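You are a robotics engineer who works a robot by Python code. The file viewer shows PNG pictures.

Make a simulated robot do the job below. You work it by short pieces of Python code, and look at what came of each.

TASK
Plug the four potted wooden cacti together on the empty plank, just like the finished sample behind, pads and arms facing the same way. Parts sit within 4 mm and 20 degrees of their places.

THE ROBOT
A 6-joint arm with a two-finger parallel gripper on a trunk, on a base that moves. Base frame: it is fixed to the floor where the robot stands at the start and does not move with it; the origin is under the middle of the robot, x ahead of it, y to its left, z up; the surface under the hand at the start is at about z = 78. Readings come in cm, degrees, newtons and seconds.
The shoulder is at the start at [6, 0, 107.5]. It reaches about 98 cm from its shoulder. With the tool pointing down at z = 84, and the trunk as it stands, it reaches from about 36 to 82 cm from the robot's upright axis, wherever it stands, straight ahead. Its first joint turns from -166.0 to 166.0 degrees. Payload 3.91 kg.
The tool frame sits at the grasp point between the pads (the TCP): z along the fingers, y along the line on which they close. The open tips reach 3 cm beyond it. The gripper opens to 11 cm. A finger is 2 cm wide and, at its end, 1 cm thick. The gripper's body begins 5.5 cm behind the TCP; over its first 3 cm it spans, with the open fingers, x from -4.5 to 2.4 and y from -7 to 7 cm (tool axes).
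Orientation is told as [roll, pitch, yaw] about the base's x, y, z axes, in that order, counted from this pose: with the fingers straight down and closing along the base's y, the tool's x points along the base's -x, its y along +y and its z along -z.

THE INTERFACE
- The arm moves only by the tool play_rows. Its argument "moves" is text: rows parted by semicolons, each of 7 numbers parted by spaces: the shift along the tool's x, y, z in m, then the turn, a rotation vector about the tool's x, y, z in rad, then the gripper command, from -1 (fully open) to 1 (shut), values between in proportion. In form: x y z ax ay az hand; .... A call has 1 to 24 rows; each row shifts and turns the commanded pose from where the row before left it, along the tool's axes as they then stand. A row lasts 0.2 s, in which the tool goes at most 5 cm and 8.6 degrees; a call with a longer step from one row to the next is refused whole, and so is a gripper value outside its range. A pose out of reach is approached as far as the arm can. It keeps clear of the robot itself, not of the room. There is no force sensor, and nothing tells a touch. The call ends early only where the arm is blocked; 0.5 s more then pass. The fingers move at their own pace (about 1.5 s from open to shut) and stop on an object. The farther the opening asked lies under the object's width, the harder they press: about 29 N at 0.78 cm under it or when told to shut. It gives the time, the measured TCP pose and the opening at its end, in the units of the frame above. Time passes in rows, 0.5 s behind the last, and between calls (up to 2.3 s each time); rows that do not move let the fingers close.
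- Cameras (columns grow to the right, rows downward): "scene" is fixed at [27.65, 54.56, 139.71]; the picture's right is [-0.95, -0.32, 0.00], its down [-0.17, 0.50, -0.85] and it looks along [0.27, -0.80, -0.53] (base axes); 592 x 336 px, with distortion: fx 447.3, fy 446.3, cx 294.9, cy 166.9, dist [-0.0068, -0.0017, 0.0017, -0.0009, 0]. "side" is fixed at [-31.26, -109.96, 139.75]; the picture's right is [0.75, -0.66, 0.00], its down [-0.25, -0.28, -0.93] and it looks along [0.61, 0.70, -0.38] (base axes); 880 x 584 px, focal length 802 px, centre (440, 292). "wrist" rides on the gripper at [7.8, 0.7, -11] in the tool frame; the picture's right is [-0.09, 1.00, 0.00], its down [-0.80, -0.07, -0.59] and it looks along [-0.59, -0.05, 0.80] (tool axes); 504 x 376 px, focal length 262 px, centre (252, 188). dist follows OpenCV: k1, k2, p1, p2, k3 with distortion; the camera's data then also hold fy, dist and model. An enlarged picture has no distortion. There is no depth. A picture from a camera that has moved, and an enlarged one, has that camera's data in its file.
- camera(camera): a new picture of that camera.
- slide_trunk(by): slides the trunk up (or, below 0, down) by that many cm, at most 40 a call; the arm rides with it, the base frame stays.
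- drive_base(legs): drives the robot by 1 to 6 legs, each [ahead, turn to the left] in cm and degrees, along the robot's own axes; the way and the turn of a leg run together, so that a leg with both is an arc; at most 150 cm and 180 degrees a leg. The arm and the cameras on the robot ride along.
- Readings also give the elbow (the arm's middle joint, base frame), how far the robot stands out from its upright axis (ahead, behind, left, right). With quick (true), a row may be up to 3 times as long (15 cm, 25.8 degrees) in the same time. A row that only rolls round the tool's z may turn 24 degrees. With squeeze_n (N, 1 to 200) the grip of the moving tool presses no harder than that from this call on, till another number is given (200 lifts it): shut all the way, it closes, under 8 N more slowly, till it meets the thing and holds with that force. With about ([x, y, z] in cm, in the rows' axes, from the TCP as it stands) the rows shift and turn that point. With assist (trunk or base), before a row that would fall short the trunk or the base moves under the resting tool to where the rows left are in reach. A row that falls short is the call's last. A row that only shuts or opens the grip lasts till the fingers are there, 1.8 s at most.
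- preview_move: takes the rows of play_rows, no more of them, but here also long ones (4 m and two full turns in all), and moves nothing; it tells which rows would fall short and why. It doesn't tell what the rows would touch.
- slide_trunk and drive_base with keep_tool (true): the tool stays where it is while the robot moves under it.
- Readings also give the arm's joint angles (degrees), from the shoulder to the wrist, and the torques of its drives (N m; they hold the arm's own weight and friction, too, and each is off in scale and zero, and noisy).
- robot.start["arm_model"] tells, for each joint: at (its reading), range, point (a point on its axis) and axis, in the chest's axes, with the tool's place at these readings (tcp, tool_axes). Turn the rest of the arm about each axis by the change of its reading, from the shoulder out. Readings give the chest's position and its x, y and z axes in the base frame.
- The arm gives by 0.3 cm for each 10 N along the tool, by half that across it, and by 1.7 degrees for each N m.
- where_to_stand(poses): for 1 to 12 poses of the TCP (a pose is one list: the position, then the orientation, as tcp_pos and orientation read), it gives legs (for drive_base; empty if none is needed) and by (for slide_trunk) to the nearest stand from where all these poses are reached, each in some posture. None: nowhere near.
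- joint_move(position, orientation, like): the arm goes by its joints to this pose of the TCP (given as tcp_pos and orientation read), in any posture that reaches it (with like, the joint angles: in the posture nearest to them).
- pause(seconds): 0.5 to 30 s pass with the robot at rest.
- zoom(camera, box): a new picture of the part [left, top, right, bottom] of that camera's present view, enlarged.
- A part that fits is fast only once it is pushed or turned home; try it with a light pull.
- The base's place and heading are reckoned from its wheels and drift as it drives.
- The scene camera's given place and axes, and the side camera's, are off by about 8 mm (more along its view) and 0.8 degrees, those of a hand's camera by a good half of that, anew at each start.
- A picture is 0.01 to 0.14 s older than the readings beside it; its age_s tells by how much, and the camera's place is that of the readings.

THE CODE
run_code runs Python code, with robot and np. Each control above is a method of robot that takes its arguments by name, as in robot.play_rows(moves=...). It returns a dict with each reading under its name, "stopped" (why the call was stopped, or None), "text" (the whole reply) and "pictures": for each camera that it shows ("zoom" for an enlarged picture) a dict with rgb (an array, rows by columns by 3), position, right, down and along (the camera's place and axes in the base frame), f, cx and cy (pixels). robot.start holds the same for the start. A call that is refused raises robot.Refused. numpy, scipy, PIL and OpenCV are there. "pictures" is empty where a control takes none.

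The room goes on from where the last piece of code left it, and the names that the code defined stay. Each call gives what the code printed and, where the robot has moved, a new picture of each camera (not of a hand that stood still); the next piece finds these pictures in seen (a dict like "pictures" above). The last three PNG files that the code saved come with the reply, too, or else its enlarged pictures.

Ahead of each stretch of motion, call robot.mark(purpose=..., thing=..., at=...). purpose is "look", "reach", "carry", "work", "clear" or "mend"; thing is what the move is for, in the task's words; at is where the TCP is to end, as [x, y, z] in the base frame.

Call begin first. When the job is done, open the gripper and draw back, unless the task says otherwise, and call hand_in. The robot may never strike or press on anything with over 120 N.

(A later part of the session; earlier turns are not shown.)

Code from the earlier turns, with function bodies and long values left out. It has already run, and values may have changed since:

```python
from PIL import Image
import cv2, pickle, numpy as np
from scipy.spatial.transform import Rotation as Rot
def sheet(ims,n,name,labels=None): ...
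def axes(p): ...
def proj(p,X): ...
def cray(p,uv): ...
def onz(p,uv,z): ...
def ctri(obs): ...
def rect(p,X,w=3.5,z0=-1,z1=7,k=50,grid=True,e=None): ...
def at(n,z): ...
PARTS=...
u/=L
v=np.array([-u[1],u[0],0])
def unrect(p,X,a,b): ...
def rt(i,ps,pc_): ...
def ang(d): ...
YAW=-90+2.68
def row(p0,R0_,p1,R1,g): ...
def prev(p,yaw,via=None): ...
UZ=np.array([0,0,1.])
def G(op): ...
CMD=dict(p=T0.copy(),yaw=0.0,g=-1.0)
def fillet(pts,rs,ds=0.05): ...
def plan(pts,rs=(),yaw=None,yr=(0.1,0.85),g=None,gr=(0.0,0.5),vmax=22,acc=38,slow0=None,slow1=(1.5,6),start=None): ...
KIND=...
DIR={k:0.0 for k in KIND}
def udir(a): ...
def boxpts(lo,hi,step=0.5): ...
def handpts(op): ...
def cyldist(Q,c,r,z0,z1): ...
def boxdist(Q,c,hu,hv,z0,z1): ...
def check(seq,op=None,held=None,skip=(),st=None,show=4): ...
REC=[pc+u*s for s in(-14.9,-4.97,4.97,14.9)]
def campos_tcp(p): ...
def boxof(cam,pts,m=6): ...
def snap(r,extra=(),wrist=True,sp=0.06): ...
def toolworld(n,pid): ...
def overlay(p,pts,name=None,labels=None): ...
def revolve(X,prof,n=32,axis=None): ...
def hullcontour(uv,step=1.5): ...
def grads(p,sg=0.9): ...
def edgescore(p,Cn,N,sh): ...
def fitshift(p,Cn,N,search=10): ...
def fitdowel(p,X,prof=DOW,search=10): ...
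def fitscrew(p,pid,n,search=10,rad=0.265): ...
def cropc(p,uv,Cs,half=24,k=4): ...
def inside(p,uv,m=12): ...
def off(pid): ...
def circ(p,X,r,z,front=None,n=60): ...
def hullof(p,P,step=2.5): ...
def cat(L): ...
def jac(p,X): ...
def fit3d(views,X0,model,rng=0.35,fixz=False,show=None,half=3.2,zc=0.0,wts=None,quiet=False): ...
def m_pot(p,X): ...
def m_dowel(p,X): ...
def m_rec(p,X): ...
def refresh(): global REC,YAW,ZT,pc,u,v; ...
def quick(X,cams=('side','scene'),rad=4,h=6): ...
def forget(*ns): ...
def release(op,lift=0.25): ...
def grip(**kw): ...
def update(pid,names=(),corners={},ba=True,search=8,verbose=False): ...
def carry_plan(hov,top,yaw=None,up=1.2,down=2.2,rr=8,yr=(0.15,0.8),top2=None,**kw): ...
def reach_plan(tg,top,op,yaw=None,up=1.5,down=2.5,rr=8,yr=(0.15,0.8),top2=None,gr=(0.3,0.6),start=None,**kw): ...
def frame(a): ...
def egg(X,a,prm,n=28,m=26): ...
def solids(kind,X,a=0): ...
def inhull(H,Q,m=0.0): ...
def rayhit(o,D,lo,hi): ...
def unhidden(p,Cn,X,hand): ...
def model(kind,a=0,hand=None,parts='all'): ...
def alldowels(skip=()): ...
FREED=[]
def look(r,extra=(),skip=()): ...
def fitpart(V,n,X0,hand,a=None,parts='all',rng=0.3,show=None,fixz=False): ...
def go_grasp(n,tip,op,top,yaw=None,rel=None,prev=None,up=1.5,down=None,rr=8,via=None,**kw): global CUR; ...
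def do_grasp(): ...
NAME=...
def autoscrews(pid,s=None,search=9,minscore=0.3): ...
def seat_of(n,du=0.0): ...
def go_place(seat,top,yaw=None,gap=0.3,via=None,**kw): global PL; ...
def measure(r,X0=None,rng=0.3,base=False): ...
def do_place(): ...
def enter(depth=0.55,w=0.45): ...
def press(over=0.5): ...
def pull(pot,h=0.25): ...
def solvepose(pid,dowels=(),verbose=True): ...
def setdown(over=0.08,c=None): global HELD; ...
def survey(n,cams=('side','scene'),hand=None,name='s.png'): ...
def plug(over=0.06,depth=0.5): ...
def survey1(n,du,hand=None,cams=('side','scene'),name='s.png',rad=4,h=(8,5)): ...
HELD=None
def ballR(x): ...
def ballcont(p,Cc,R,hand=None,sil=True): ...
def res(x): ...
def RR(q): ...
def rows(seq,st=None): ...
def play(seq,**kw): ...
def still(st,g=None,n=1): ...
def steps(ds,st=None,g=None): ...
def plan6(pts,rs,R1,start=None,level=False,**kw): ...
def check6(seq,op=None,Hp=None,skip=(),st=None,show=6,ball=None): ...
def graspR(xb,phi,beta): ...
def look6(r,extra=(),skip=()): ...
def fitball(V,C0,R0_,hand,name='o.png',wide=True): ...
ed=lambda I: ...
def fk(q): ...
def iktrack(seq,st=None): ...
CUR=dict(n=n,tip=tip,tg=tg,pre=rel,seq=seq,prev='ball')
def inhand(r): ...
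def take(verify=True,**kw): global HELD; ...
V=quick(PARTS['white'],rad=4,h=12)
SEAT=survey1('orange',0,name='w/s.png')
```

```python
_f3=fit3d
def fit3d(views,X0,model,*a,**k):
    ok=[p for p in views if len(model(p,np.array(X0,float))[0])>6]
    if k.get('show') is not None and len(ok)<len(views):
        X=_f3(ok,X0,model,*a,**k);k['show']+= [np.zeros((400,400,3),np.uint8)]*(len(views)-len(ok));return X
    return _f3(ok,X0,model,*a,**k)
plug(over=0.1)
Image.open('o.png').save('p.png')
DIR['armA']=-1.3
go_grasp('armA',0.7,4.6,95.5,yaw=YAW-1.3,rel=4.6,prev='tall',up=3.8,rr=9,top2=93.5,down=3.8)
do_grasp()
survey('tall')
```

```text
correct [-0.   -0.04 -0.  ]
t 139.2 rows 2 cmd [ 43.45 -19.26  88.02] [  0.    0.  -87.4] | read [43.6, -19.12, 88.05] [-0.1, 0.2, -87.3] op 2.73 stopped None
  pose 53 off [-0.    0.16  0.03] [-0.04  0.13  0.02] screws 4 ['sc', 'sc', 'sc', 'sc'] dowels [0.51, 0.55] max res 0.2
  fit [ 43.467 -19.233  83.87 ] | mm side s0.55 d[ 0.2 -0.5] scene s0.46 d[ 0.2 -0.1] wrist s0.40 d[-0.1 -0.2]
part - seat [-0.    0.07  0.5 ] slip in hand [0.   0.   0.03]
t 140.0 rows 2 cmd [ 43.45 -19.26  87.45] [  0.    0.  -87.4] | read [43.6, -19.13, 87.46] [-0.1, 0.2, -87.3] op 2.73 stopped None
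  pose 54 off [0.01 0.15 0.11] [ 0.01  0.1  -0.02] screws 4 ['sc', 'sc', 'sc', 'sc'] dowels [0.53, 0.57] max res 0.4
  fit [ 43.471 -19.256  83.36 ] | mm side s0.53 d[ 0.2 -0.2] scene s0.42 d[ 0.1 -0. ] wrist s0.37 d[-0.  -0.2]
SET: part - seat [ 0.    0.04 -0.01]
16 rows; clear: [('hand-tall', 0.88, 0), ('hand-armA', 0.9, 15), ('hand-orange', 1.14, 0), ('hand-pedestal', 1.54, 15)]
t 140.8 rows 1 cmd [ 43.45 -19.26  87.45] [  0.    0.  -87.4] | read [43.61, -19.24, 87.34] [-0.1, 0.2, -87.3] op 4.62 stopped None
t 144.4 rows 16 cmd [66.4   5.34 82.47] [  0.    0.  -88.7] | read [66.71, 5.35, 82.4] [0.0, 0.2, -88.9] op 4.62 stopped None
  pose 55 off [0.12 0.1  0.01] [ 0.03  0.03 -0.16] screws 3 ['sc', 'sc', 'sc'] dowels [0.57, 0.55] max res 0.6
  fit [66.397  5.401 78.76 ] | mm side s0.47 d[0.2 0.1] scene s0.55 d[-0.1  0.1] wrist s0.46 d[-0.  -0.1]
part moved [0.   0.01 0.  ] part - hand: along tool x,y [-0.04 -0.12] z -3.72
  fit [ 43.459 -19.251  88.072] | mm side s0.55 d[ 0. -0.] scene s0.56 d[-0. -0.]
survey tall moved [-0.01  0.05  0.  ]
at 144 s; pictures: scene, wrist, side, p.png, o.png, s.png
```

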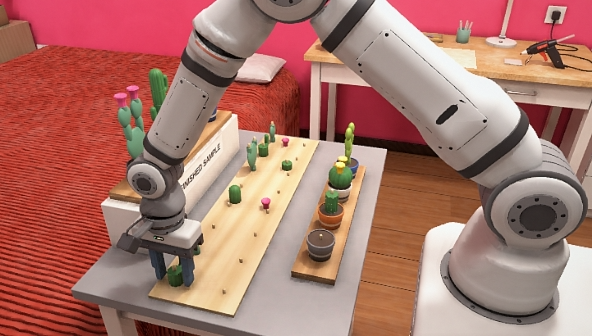

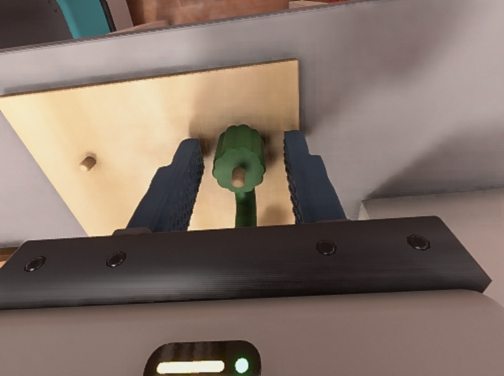

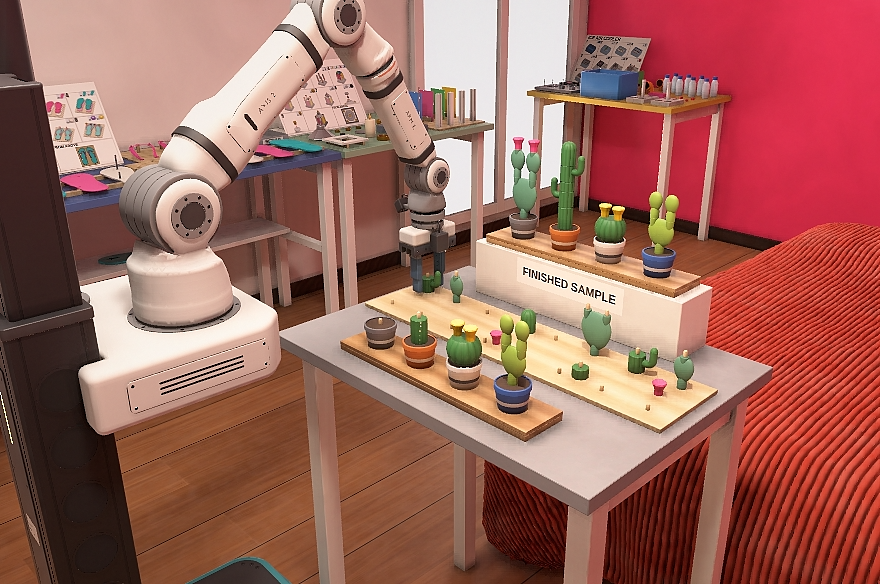

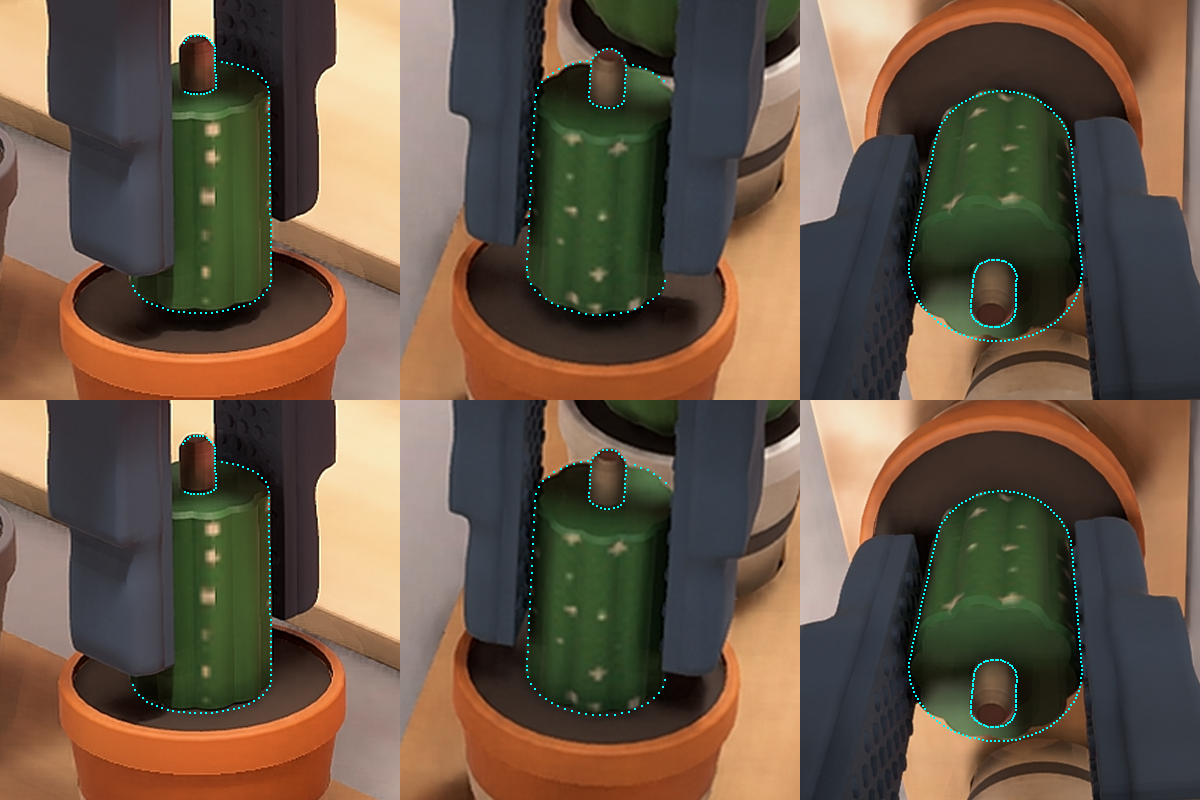

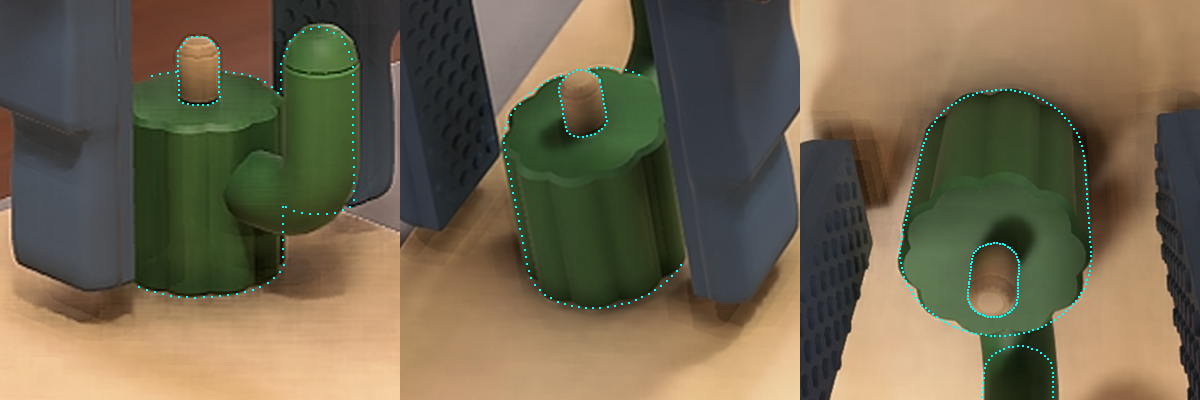

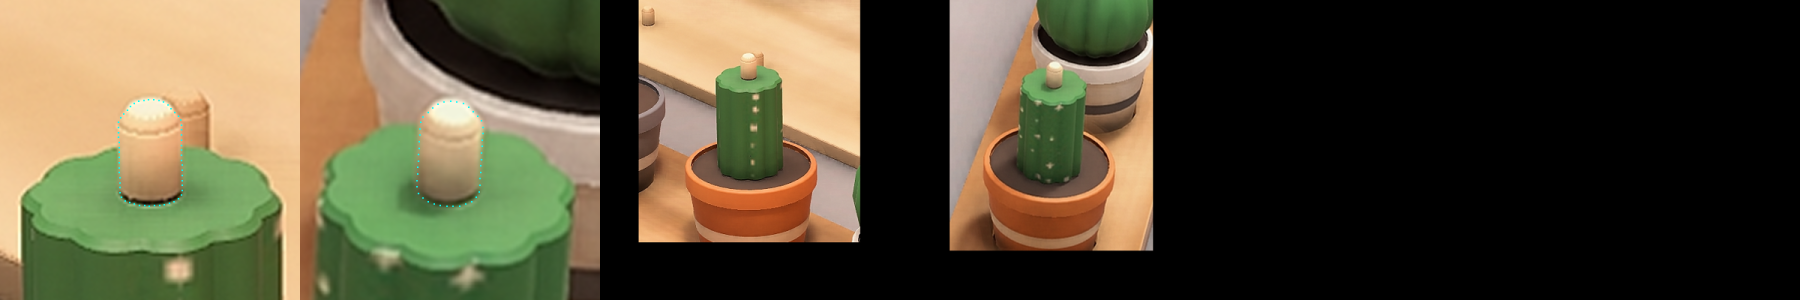

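```python
DIR['armA']=0.0;OFF=np.array([0.0,0.08,0.0])
take()
def aim(seat,ideal,lim=0.06):
    d=(ideal-seat)*[1,1,0];n_=np.linalg.norm(d);return seat+d*min(1,lim/max(n_,1e-6))
SEAT=seat_of('tall')
lift=steps([0.35*UZ,1.4*UZ,3.2*UZ,4.6*UZ,5.0*UZ])
def via(hov):
    st=lift[-1];P=fillet([st['p'],st['p']+[-1,-1,9.5],[hov[0],hov[1],98.5],hov],[(8.5,10),(12,3.8)]);s=np.r_[0,np.cumsum(np.linalg.norm(np.diff(P,axis=0),axis=1))]
    t=np.arange(1,25)/24;f=10*t**3-15*t**4+6*t**5;f=0.55*f+0.45*(3*t*t-2*t**3)
    Y=np.cumsum([3,6.5]+[8.45]*19+[6.5,3.45,0])
    return [dict(p=np.array([np.interp(x*s[-1],s,P[:,j]) for j in range(3)]),yaw=st['yaw']+y,g=1.0) for x,y in zip(f,Y)]
ho=Rot.from_euler('z',180,degrees=True).apply(HELD['off']);tg=SEAT-ho-OFF;seq=via(tg+1.35*UZ)
check(lift+seq,op=HELD['op'],held=HELD,show=7);print(iktrack(lift+seq)[[4,10,16,22,28]].round(0))
txt=robot.preview_move(moves=rows(lift[-1:]+seq[1::2]))['text'];print(txt);assert 'every row' in txt
robot.mark(purpose='carry',thing=NAME['armA'],at=tg.round(2).tolist())
r=play(lift);assert r['opening']>2.5
PL=dict(seat=SEAT.copy(),tg=tg,seq=seq,ho=ho,dir=180.0,gap=0.35)
do_place();FREED.append(HELD['home']+0.46*UZ)
```

```text
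t 146.0 rows 2 cmd [66.32  5.34 82.47] [  0.    0.  -88.7] | read [66.47, 5.29, 82.55] [0.0, 0.2, -88.9] op 2.74 stopped None
  pose 56 off [0.09 0.06 0.03] [ 0.1   0.1  -0.15] screws 3 ['sc', 'sc', 'sc'] dowels [0.56] max res 0.2
  fit [66.421  5.392 78.749] | mm side s0.45 d[ 0. -0.] scene s0.47 d[-0.1  0.1] wrist s0.43 d[-0.1  0. ]
in hand [ 0.01 -0.01 -3.75] expected [ 0.   -0.04 -3.72]
29 rows; clear: [('part-tall', 0.35, 28), ('hand-tall', 1.49, 28), ('hand-pedestal', 1.59, 1), ('part-teal1', 3.0, 0), ('hand-splank', 3.64, 0), ('hand-teal1', 4.42, 0), ('part-orange', 4.56, 28)]
[[  -6.   40.  104.    0.   36.   94.]
 [  -5.   33.  106.    0.   40.   50.]
 [   8.   18.  122.    0.   40.  -14.]
 [  29.   12.  133.    0.   35.  -85.]
 [  33.   18.  136.    0.   27. -124.]]
every row is in reach
t 147.4 rows 5 cmd [66.32  5.34 87.47] [  0.    0.  -88.7] | read [66.53, 5.3, 87.48] [0.0, 0.2, -88.9] op 2.74 stopped None
t 152.4 rows 24 cmd [ 43.47 -19.34  92.67] [ 0.   0.  91.3] | read [43.53, -19.38, 92.47] [0.1, -0.3, 91.5] op 2.74 stopped None
  pose 57 off [-0.01  0.03 -0.04] [ 0.18 -0.19 -0.02] screws 4 ['si', 'si', 'si', 'si'] dowels [0.51, 0.48, 0.58] max res 0.9
  fit [ 43.456 -19.323  88.947] | mm side s0.63 d[ 0. -0.] scene s0.43 d[-0. -0.] wrist s0.40 d[0.1 0.1]
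  fit [ 43.456 -19.323  88.947] | mm side s0.59 d[ 0.1 -0.1] scene s0.46 d[-0.  -0.1] wrist s0.37 d[0.1 0. ]
  base - whole [0. 0. 0.]
part - seat [-0.   -0.07  1.38] slip in hand [ 0.01 -0.02  0.06]
  fit [ 43.459 -19.256  88.072] | mm side s0.47 d[ 0.  -0.3] scene s0.52 d[ 0.  -0.4]
dowel - expected [ 0.   -0.01  0.  ]
at 152 s; pictures: scene, wrist, side, p.png, o.png
```

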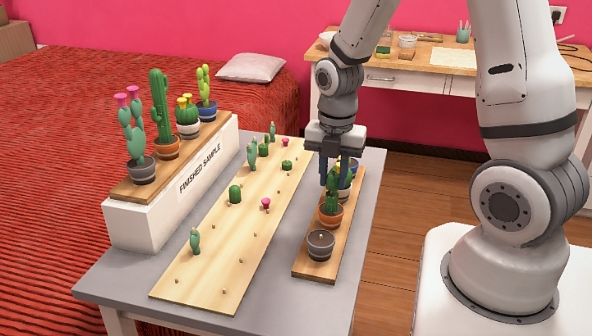

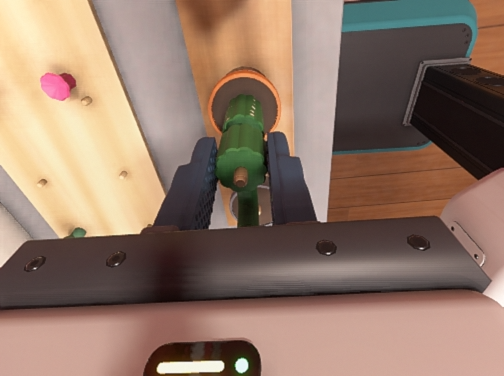

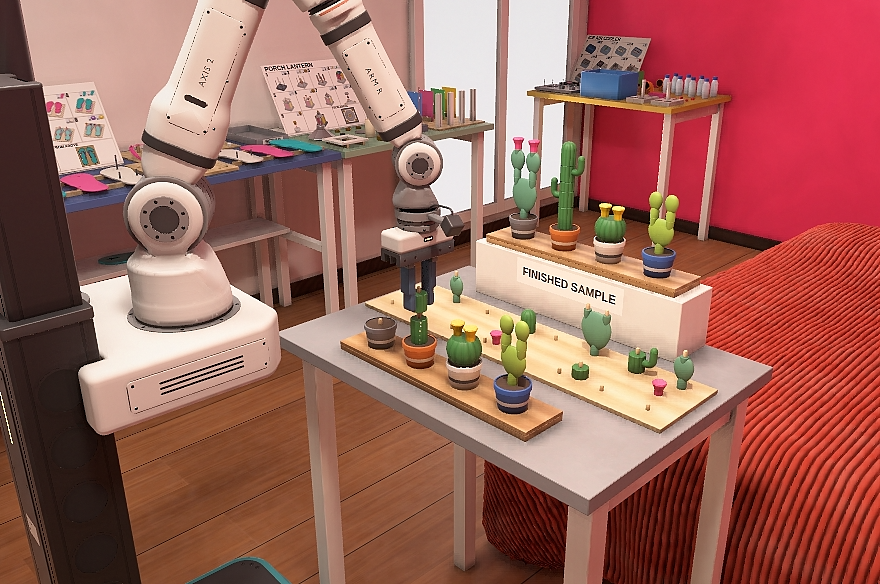

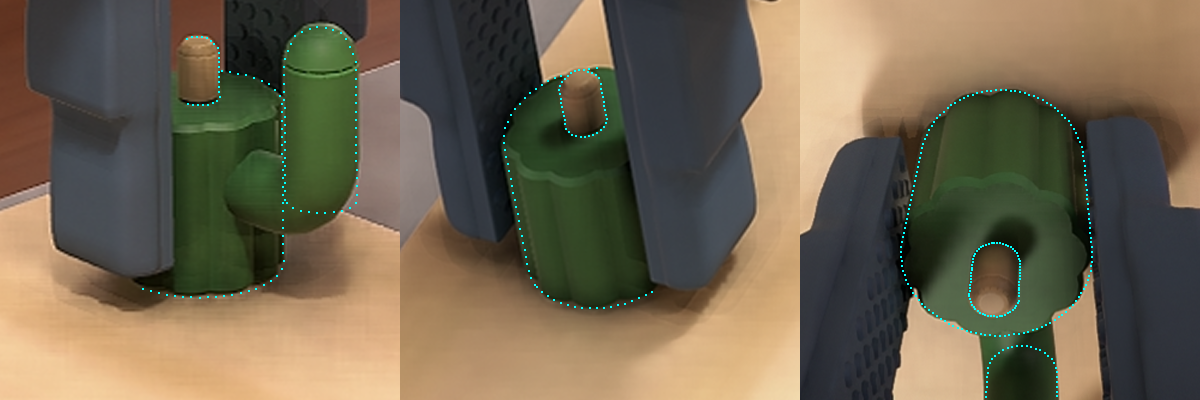

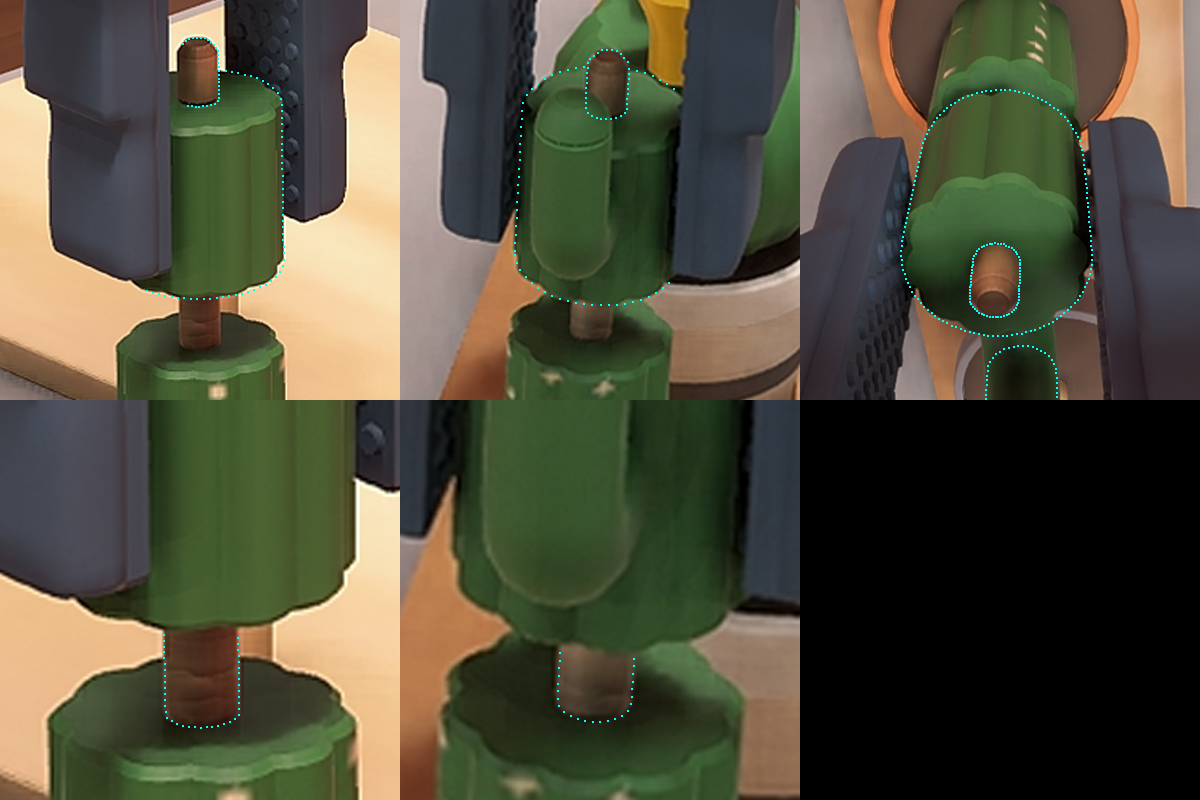

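```python
def enter(depth=0.55,w=0.45):
    e=PL['X']-PL['seat']-PL.get('bias',0);dev=PL['hand'][0]-CMD['p']-OFF
    c=-(e-w*dev)*[1,1,0];dz=depth-(e[2]-0.7*dev[2]);print('correct',c.round(2))
    robot.mark(purpose='work',thing=NAME[HELD['n']],at=PL['tg'].round(2).tolist())
    r=play(steps([c,c+UZ*dz*0.45,c+UZ*dz]) if np.linalg.norm(c)>0.04 else steps([c+UZ*dz*0.4,c+UZ*dz]))
    return measure(r)
def setbias(ideal,lim=0.05): PL['bias']=aim(PL['seat'],ideal,lim)-PL['seat'];print('bias',PL['bias'].round(2),'seat - ideal',((PL['seat']-ideal)[:2]).round(2))
setbias(REC[1]);plug(over=0.08)
Image.open('o.png').save('p.png')
go_grasp('short',0.5,4.4,100.0,yaw=-30,rel=4.6,prev='armA',up=4.6,rr=7,top2=93,down=2.5,yr=(0.16,0.86))
```

```text
bias [ 0.01 -0.05  0.  ] seat - ideal [-0.05  0.18]
correct [ 0.01 -0.   -0.  ]
t 153.2 rows 2 cmd [ 43.48 -19.34  91.77] [ 0.   0.  91.3] | read [43.58, -19.36, 91.81] [0.1, -0.3, 91.4] op 2.74 stopped None
  pose 58 off [0.04 0.06 0.03] [ 0.22 -0.22  0.02] screws 4 ['si', 'si', 'si', 'si'] dowels [0.53, 0.49, 0.59] max res 0.5
  fit [ 43.492 -19.299  88.123] | mm side s0.59 d[0.  0.1] scene s0.43 d[ 0.2 -0.1] wrist s0.40 d[-0.1  0.1]
part - seat [ 0.03 -0.05  0.55] slip in hand [-0.01 -0.03  0.07]
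t 153.9 rows 2 cmd [ 43.48 -19.34  91.16] [ 0.   0.  91.3] | read [43.57, -19.27, 91.28] [0.1, -0.1, 91.3] op 2.74 stopped None
  pose 59 off [0.04 0.05 0.1 ] [ 0.14 -0.13 -0.03] screws 4 ['si', 'si', 'si', 'si'] dowels [0.53, 0.49, 0.58] max res 0.5
  fit [ 43.514 -19.294  87.56 ] | mm side s0.57 d[ 0.  -0.1] scene s0.40 d[0.2 0.2] wrist s0.36 d[-0.   0.1]
SET: part - seat [ 0.05 -0.04 -0.01]
23 rows; clear: [('hand-short', 0.73, 21), ('hand-armA', 0.88, 0), ('hand-tealBig', 1.2, 22), ('hand-tall', 1.23, 0)]
at 154 s; pictures: scene, wrist, side, o.png, p.png
```

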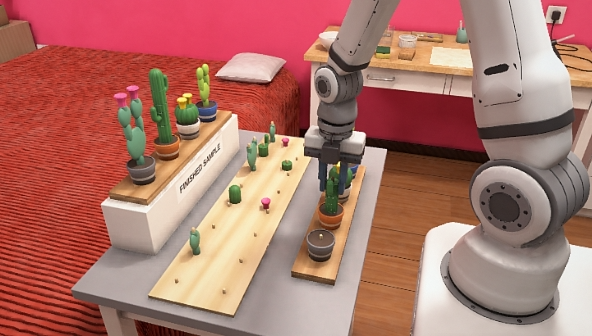

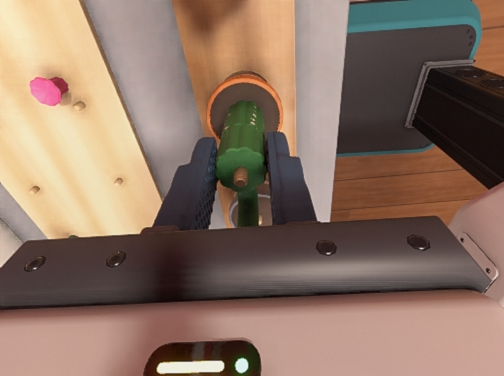

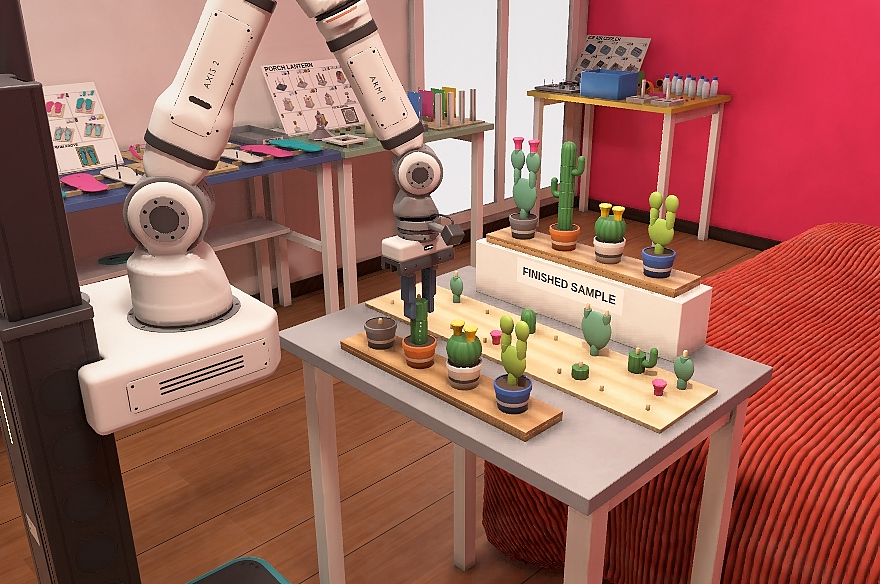

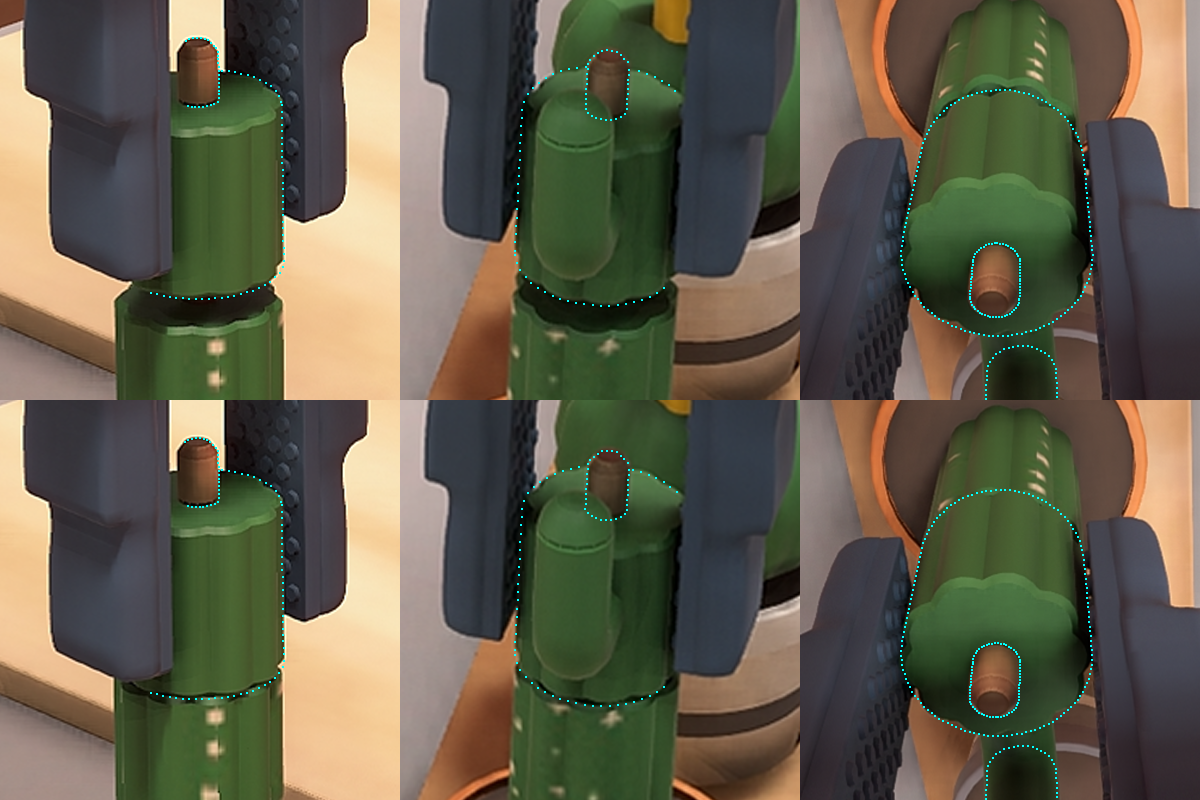

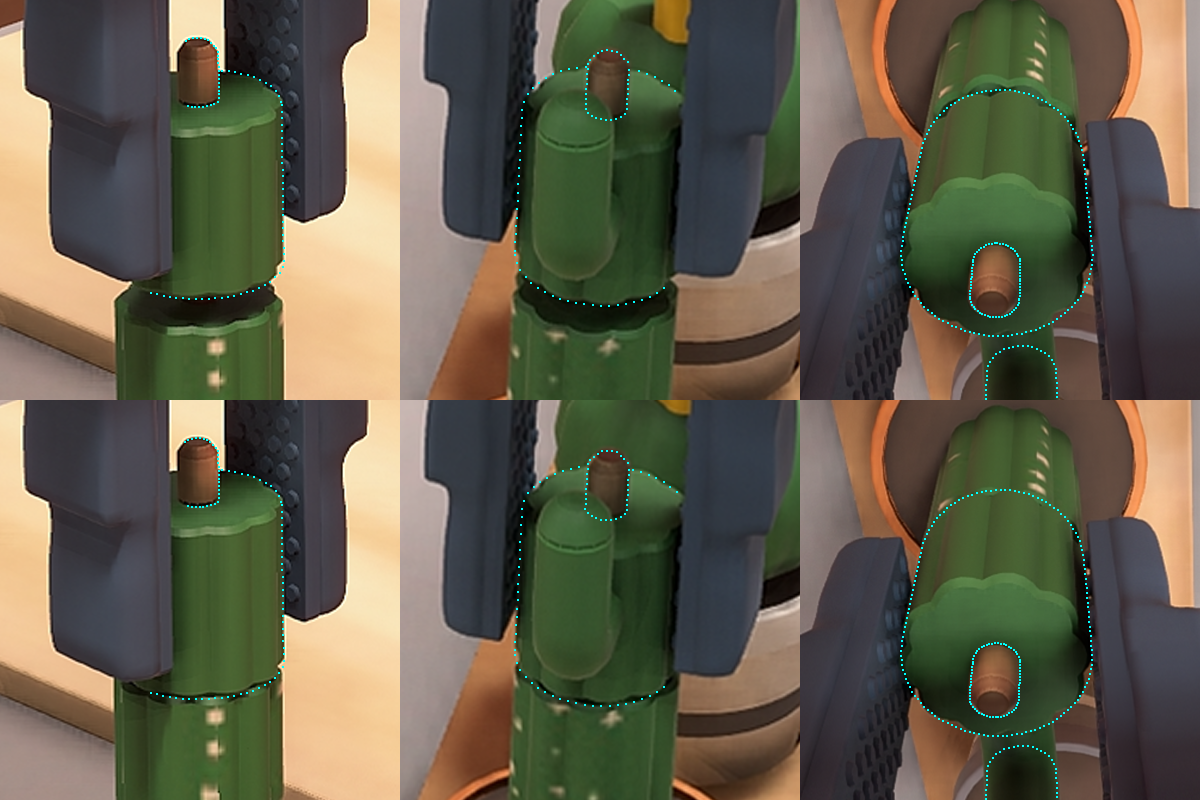

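```python
do_grasp()
survey('armA')
V=quick(PARTS['armA'],rad=4,h=6)
def armdir(n,V):
    Xt=PARTS[n]+udir(DIR[n])*2.87
    X=fit3d(V,Xt,lambda p,Y:hullof(p,revolve(Y,[(.58,2.6),(.58,4.4),(.42,4.8),(.1,4.97)]),1.5),0.45,fixz=True);a=float(ang(X-PARTS[n]));print(n,'arm direction',round(a,1),'length',np.linalg.norm((X-PARTS[n])[:2]).round(2));return a
armdir('armA',V)
```

```text
t 154.6 rows 1 cmd [ 43.48 -19.34  91.16] [ 0.   0.  91.3] | read [43.62, -19.44, 91.04] [0.1, -0.1, 91.3] op 4.65 stopped None
t 159.7 rows 23 cmd [ 60.23 -39.17  82.26] [  0.   0. -30.] | read [60.45, -39.21, 82.23] [0.0, -0.1, -30.0] op 4.45 stopped None
  pose 60 off [0.11 0.   0.02] [ 0.13 -0.05 -0.06] screws 7 ['si', 'si', 'si', 'si', 'sc', 'sc', 'sc'] dowels [0.56, 0.66] max res 0.5
  fit [ 60.229 -39.082  78.76 ] | mm side s0.64 d[0.  0.1] scene s0.60 d[-0.   0.1] wrist s0.49 d[0. 0.]
part moved [0.   0.01 0.  ] part - hand: along tool x,y [0.13 0.  ] z -3.52
  fit [ 43.483 -19.287  91.084] | mm side s0.54 d[0.  0.1] scene s0.54 d[0. 0.]
survey armA moved [ 0.02 -0.04  0.01] 
  fit [ 43.315 -16.415  87.584] | mm side s0.64 d[-0.1 -0.7] scene s0.31 d[-0.1 -0.4]
armA arm direction -179.3 length 2.88
at 160 s; pictures: scene, wrist, side, o.png, s.png
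```

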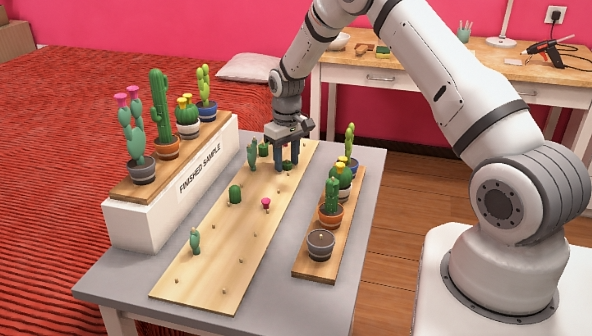

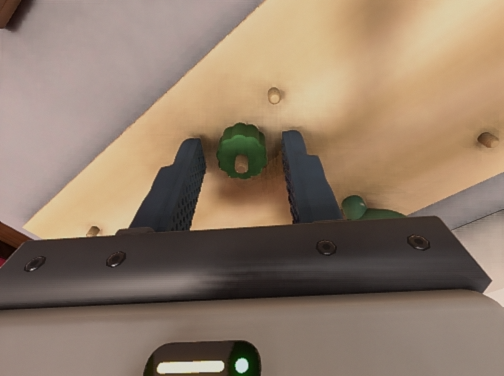

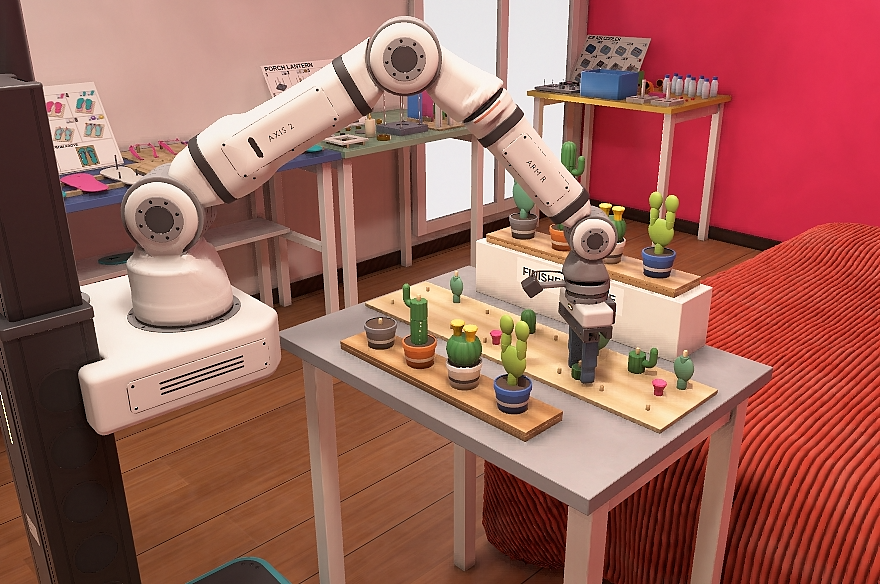

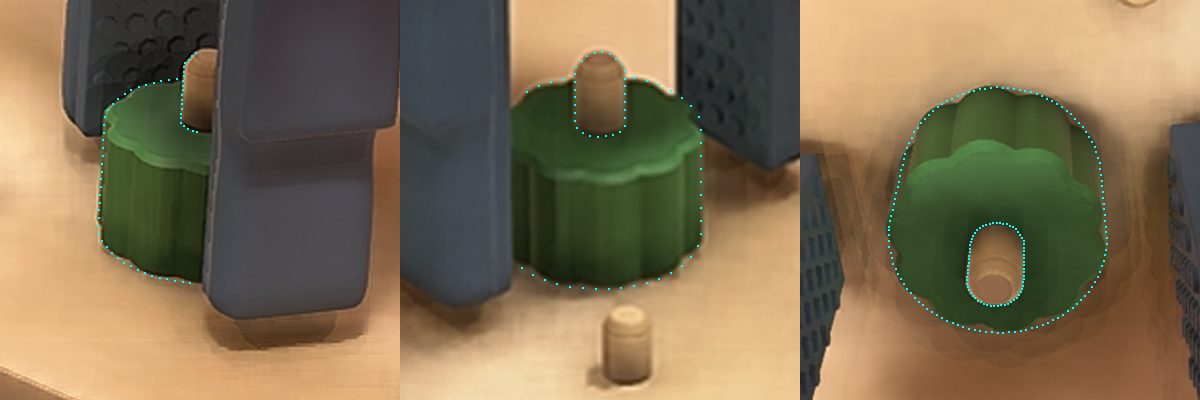

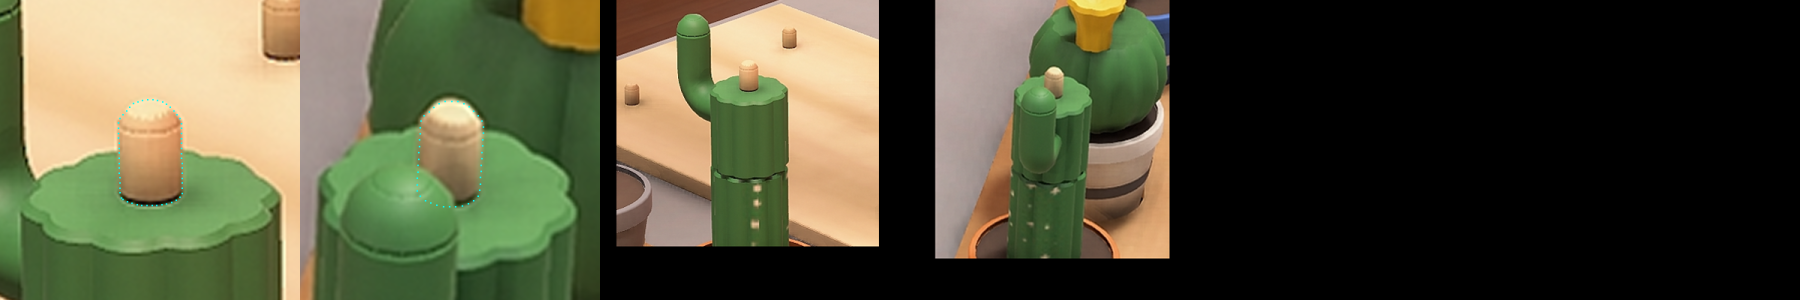

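```python
OFF=np.array([0.01,0.07,0.02])
take()
go_place(aim(seat_of('armA'),REC[1],0.04),96,top2=100.5,yaw=YAW,rr=9,up=3.0,down=2.2,yr=(0.2,0.78));PL['seat']=seat_of('armA')
do_place()
```

```text
t 161.1 rows 1 cmd [ 60.23 -39.17  82.26] [  0.   0. -30.] | read [60.4, -39.2, 82.22] [0.0, -0.1, -30.0] op 2.73 stopped None
  pose 61 off [0.07 0.01 0.01] [ 0.11 -0.05 -0.06] screws 8 ['si', 'si', 'si', 'si', 'sc', 'sc', 'sc', 'sc'] dowels [0.57] max res 0.9
  fit [ 60.217 -39.106  78.765] | mm side s0.62 d[0.  0.1] scene s0.56 d[0.  0.1] wrist s0.46 d[-0.   0.1]
in hand [-0.08  0.05 -3.51] expected [-0.11  0.07 -3.52]
17 rows; clear: [('part-armA', 0.28, 16), ('hand-armA', 1.29, 16), ('hand-tealBig', 1.45, 0), ('hand-e5', 1.46, 0), ('part-e5', 1.64, 0)]
t 164.9 rows 17 cmd [ 43.48 -19.49  95.37] [  0.    0.  -87.4] | read [43.47, -19.35, 95.32] [0.0, 0.3, -87.3] op 2.67 stopped None
  pose 62 off [-0.09  0.13 -0.01] [-0.01  0.19  0.02] screws 4 ['sc', 'sc', 'sc', 'sc'] dowels [0.46, 0.52, 0.53] max res 0.4
  fit [ 43.393 -19.305  91.806] | mm side s0.58 d[0.2 0. ] scene s0.51 d[ 0.1 -0.1] wrist s0.42 d[-0.1 -0.3]
  fit [ 43.384 -19.293  91.806] | mm side s0.55 d[ 0.5 -0.1] scene s0.49 d[ 0.1 -0.2] wrist s0.43 d[-0.1 -0.3]
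  base - whole [-0.01  0.01  0.  ]
part - seat [-0.09 -0.02  1.22] slip in hand [-0.   -0.04 -0.04]
  fit [ 43.477 -19.275  91.084] | mm side s0.40 d[ 0.  -0.1] scene s0.22 d[ 0.1 -1.4]
dowel - expected [-0.01  0.01  0.  ]
at 165 s; pictures: scene, wrist, side, p.png, o.png
```

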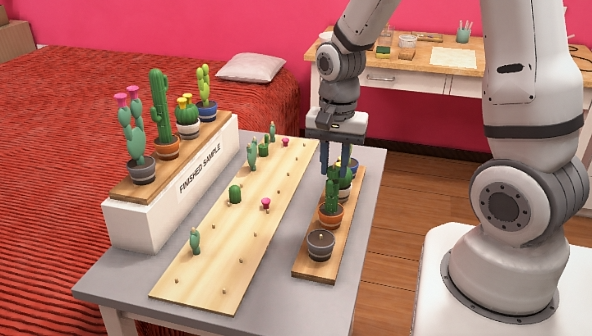

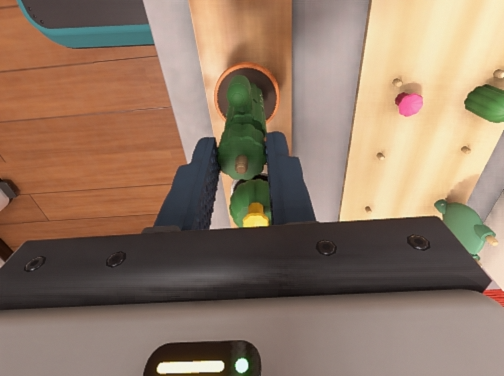

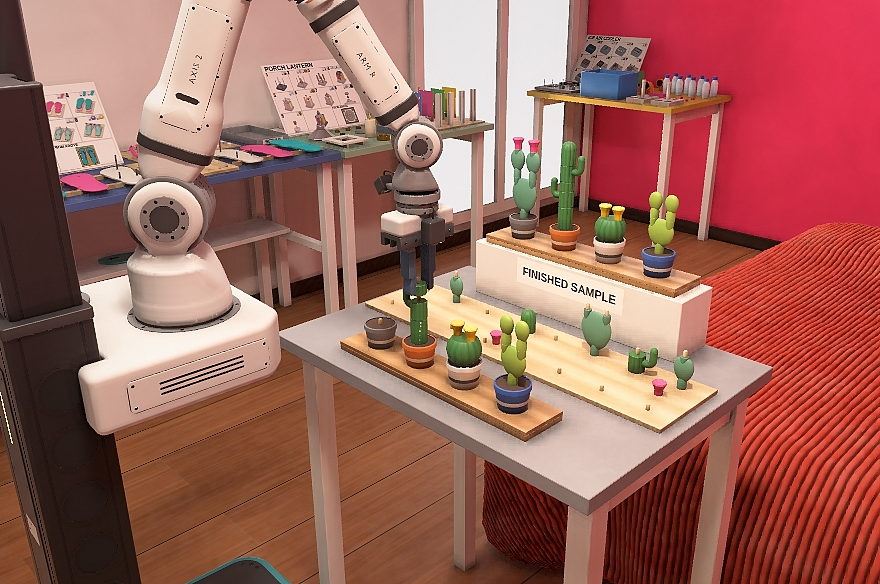

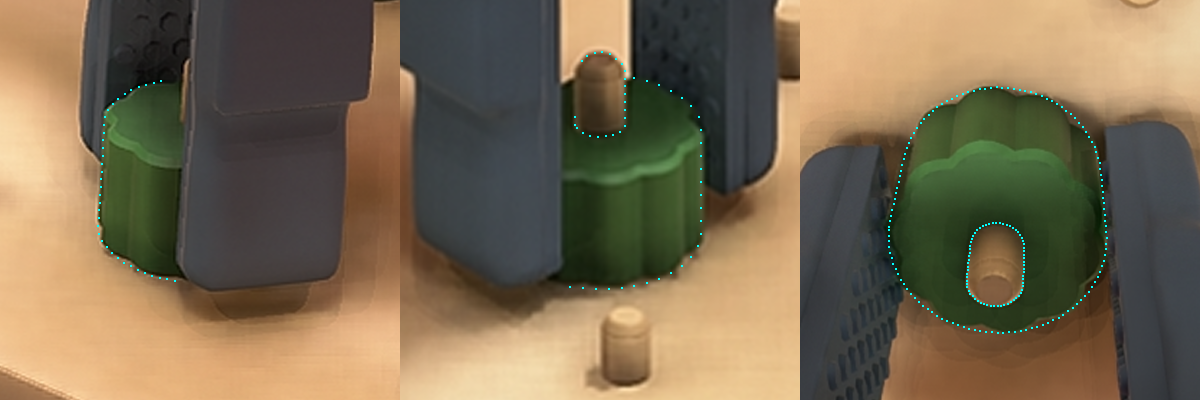

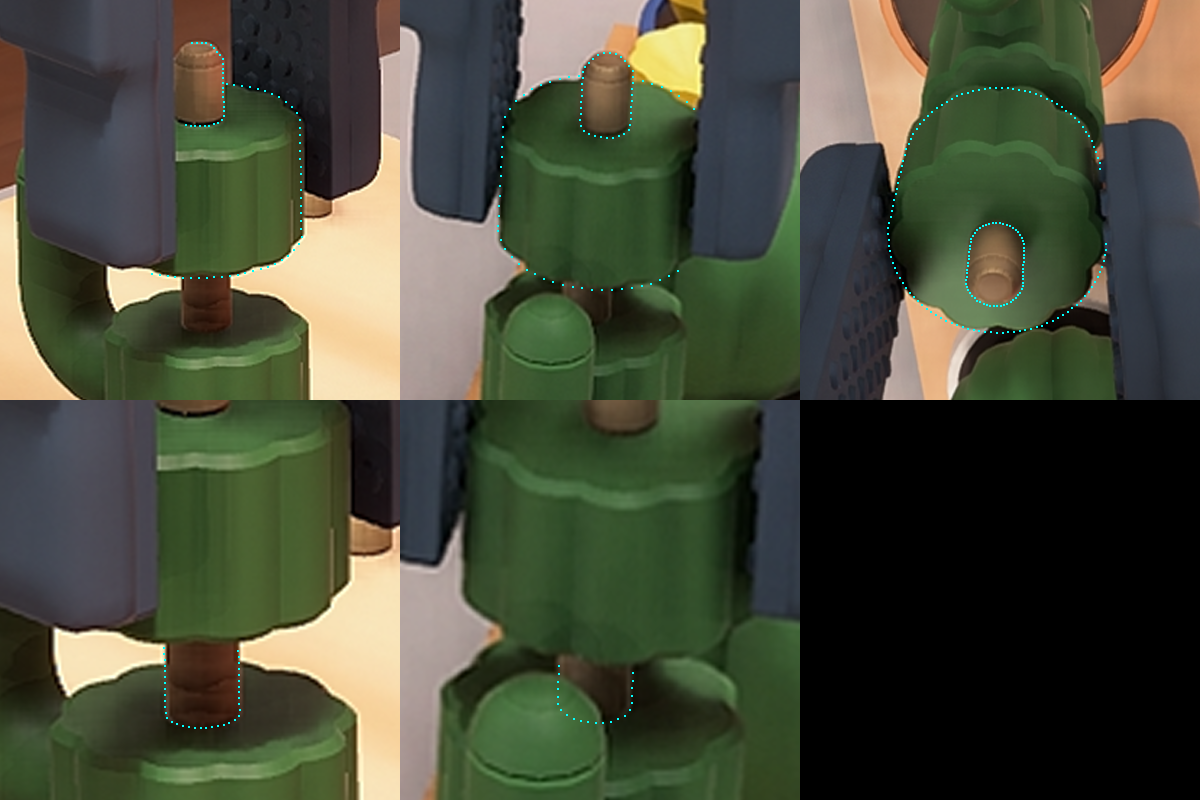

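```python
setbias(REC[1],0.04);plug(over=0.08)
Image.open('o.png').save('p.png')
go_grasp('armB',0.7,4.6,100.0,rel=4.4,prev='short',up=2.9,rr=9,top2=95,down=4.5)
do_grasp()
survey('short')
```

```text
bias [ 0.01 -0.04  0.  ] seat - ideal [-0.02  0.14]
correct [ 0.05  0.01 -0.  ]
t 165.8 rows 3 cmd [ 43.53 -19.49  94.63] [  0.    0.  -87.4] | read [43.69, -19.54, 94.6] [0.0, 0.3, -87.2] op 2.67 stopped None
  pose 63 off [-0.01  0.09  0.07] [0.01 0.17 0.04] screws 4 ['sc', 'sc', 'sc', 'sc'] dowels [0.46, 0.52, 0.5] max res 0.4
  fit [ 43.52  -19.341  91.152] | mm side s0.54 d[0.2 0. ] scene s0.45 d[0.1 0. ] wrist s0.41 d[-0.1 -0.3]
part - seat [ 0.04 -0.05  0.57] slip in hand [-0.   -0.04 -0.03]
t 166.4 rows 2 cmd [ 43.53 -19.49  94.01] [  0.    0.  -87.4] | read [43.74, -19.44, 93.97] [0.1, 0.2, -87.2] op 2.67 stopped None
  pose 64 off [-0.01  0.13  0.14] [ 0.01  0.14 -0.  ] screws 4 ['sc', 'sc', 'sc', 'sc'] dowels [0.47, 0.5] max res 0.4
  fit [ 43.525 -19.329  90.56 ] | mm side s0.56 d[ 0.4 -0.1] scene s0.41 d[-0.1  0. ] wrist s0.37 d[-0.1 -0.3]
SET: part - seat [ 0.04 -0.04 -0.02]
16 rows; clear: [('hand-short', 0.77, 0), ('hand-pedestal', 0.85, 15), ('hand-armB', 0.89, 15), ('hand-armA', 1.04, 0)]
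t 167.2 rows 1 cmd [ 43.53 -19.49  94.01] [  0.    0.  -87.4] | read [43.73, -19.46, 94.01] [0.1, 0.2, -87.2] op 4.36 stopped None
t 170.9 rows 16 cmd [ 68.68 -43.86  82.44] [  0.    0.  -87.4] | read [68.79, -43.85, 82.36] [-0.1, -0.1, -87.3] op 4.57 stopped None
  pose 65 off [-0.03  0.07 -0.1 ] [ 0.01 -0.15  0.03] screws 4 ['sc', 'sc', 'sc', 'sc'] dowels [0.59, 0.59, 0.6] max res 1.0
  fit [ 68.686 -43.787  78.76 ] | mm side s0.38 d[ 0.1 -0.1] scene s0.70 d[ 0.  -0.1] wrist s0.46 d[-0.  -0.2]
part moved [0. 0. 0.] part - hand: along tool x,y [0.01 0.04] z -3.58
  fit [ 43.506 -19.322  92.872] | mm side s0.62 d[ 0.  -0.1] scene s0.64 d[0. 0.]
survey short moved [ 0.02 -0.04 -0.01]
at 171 s; pictures: scene, wrist, side, p.png, o.png, s.png
```

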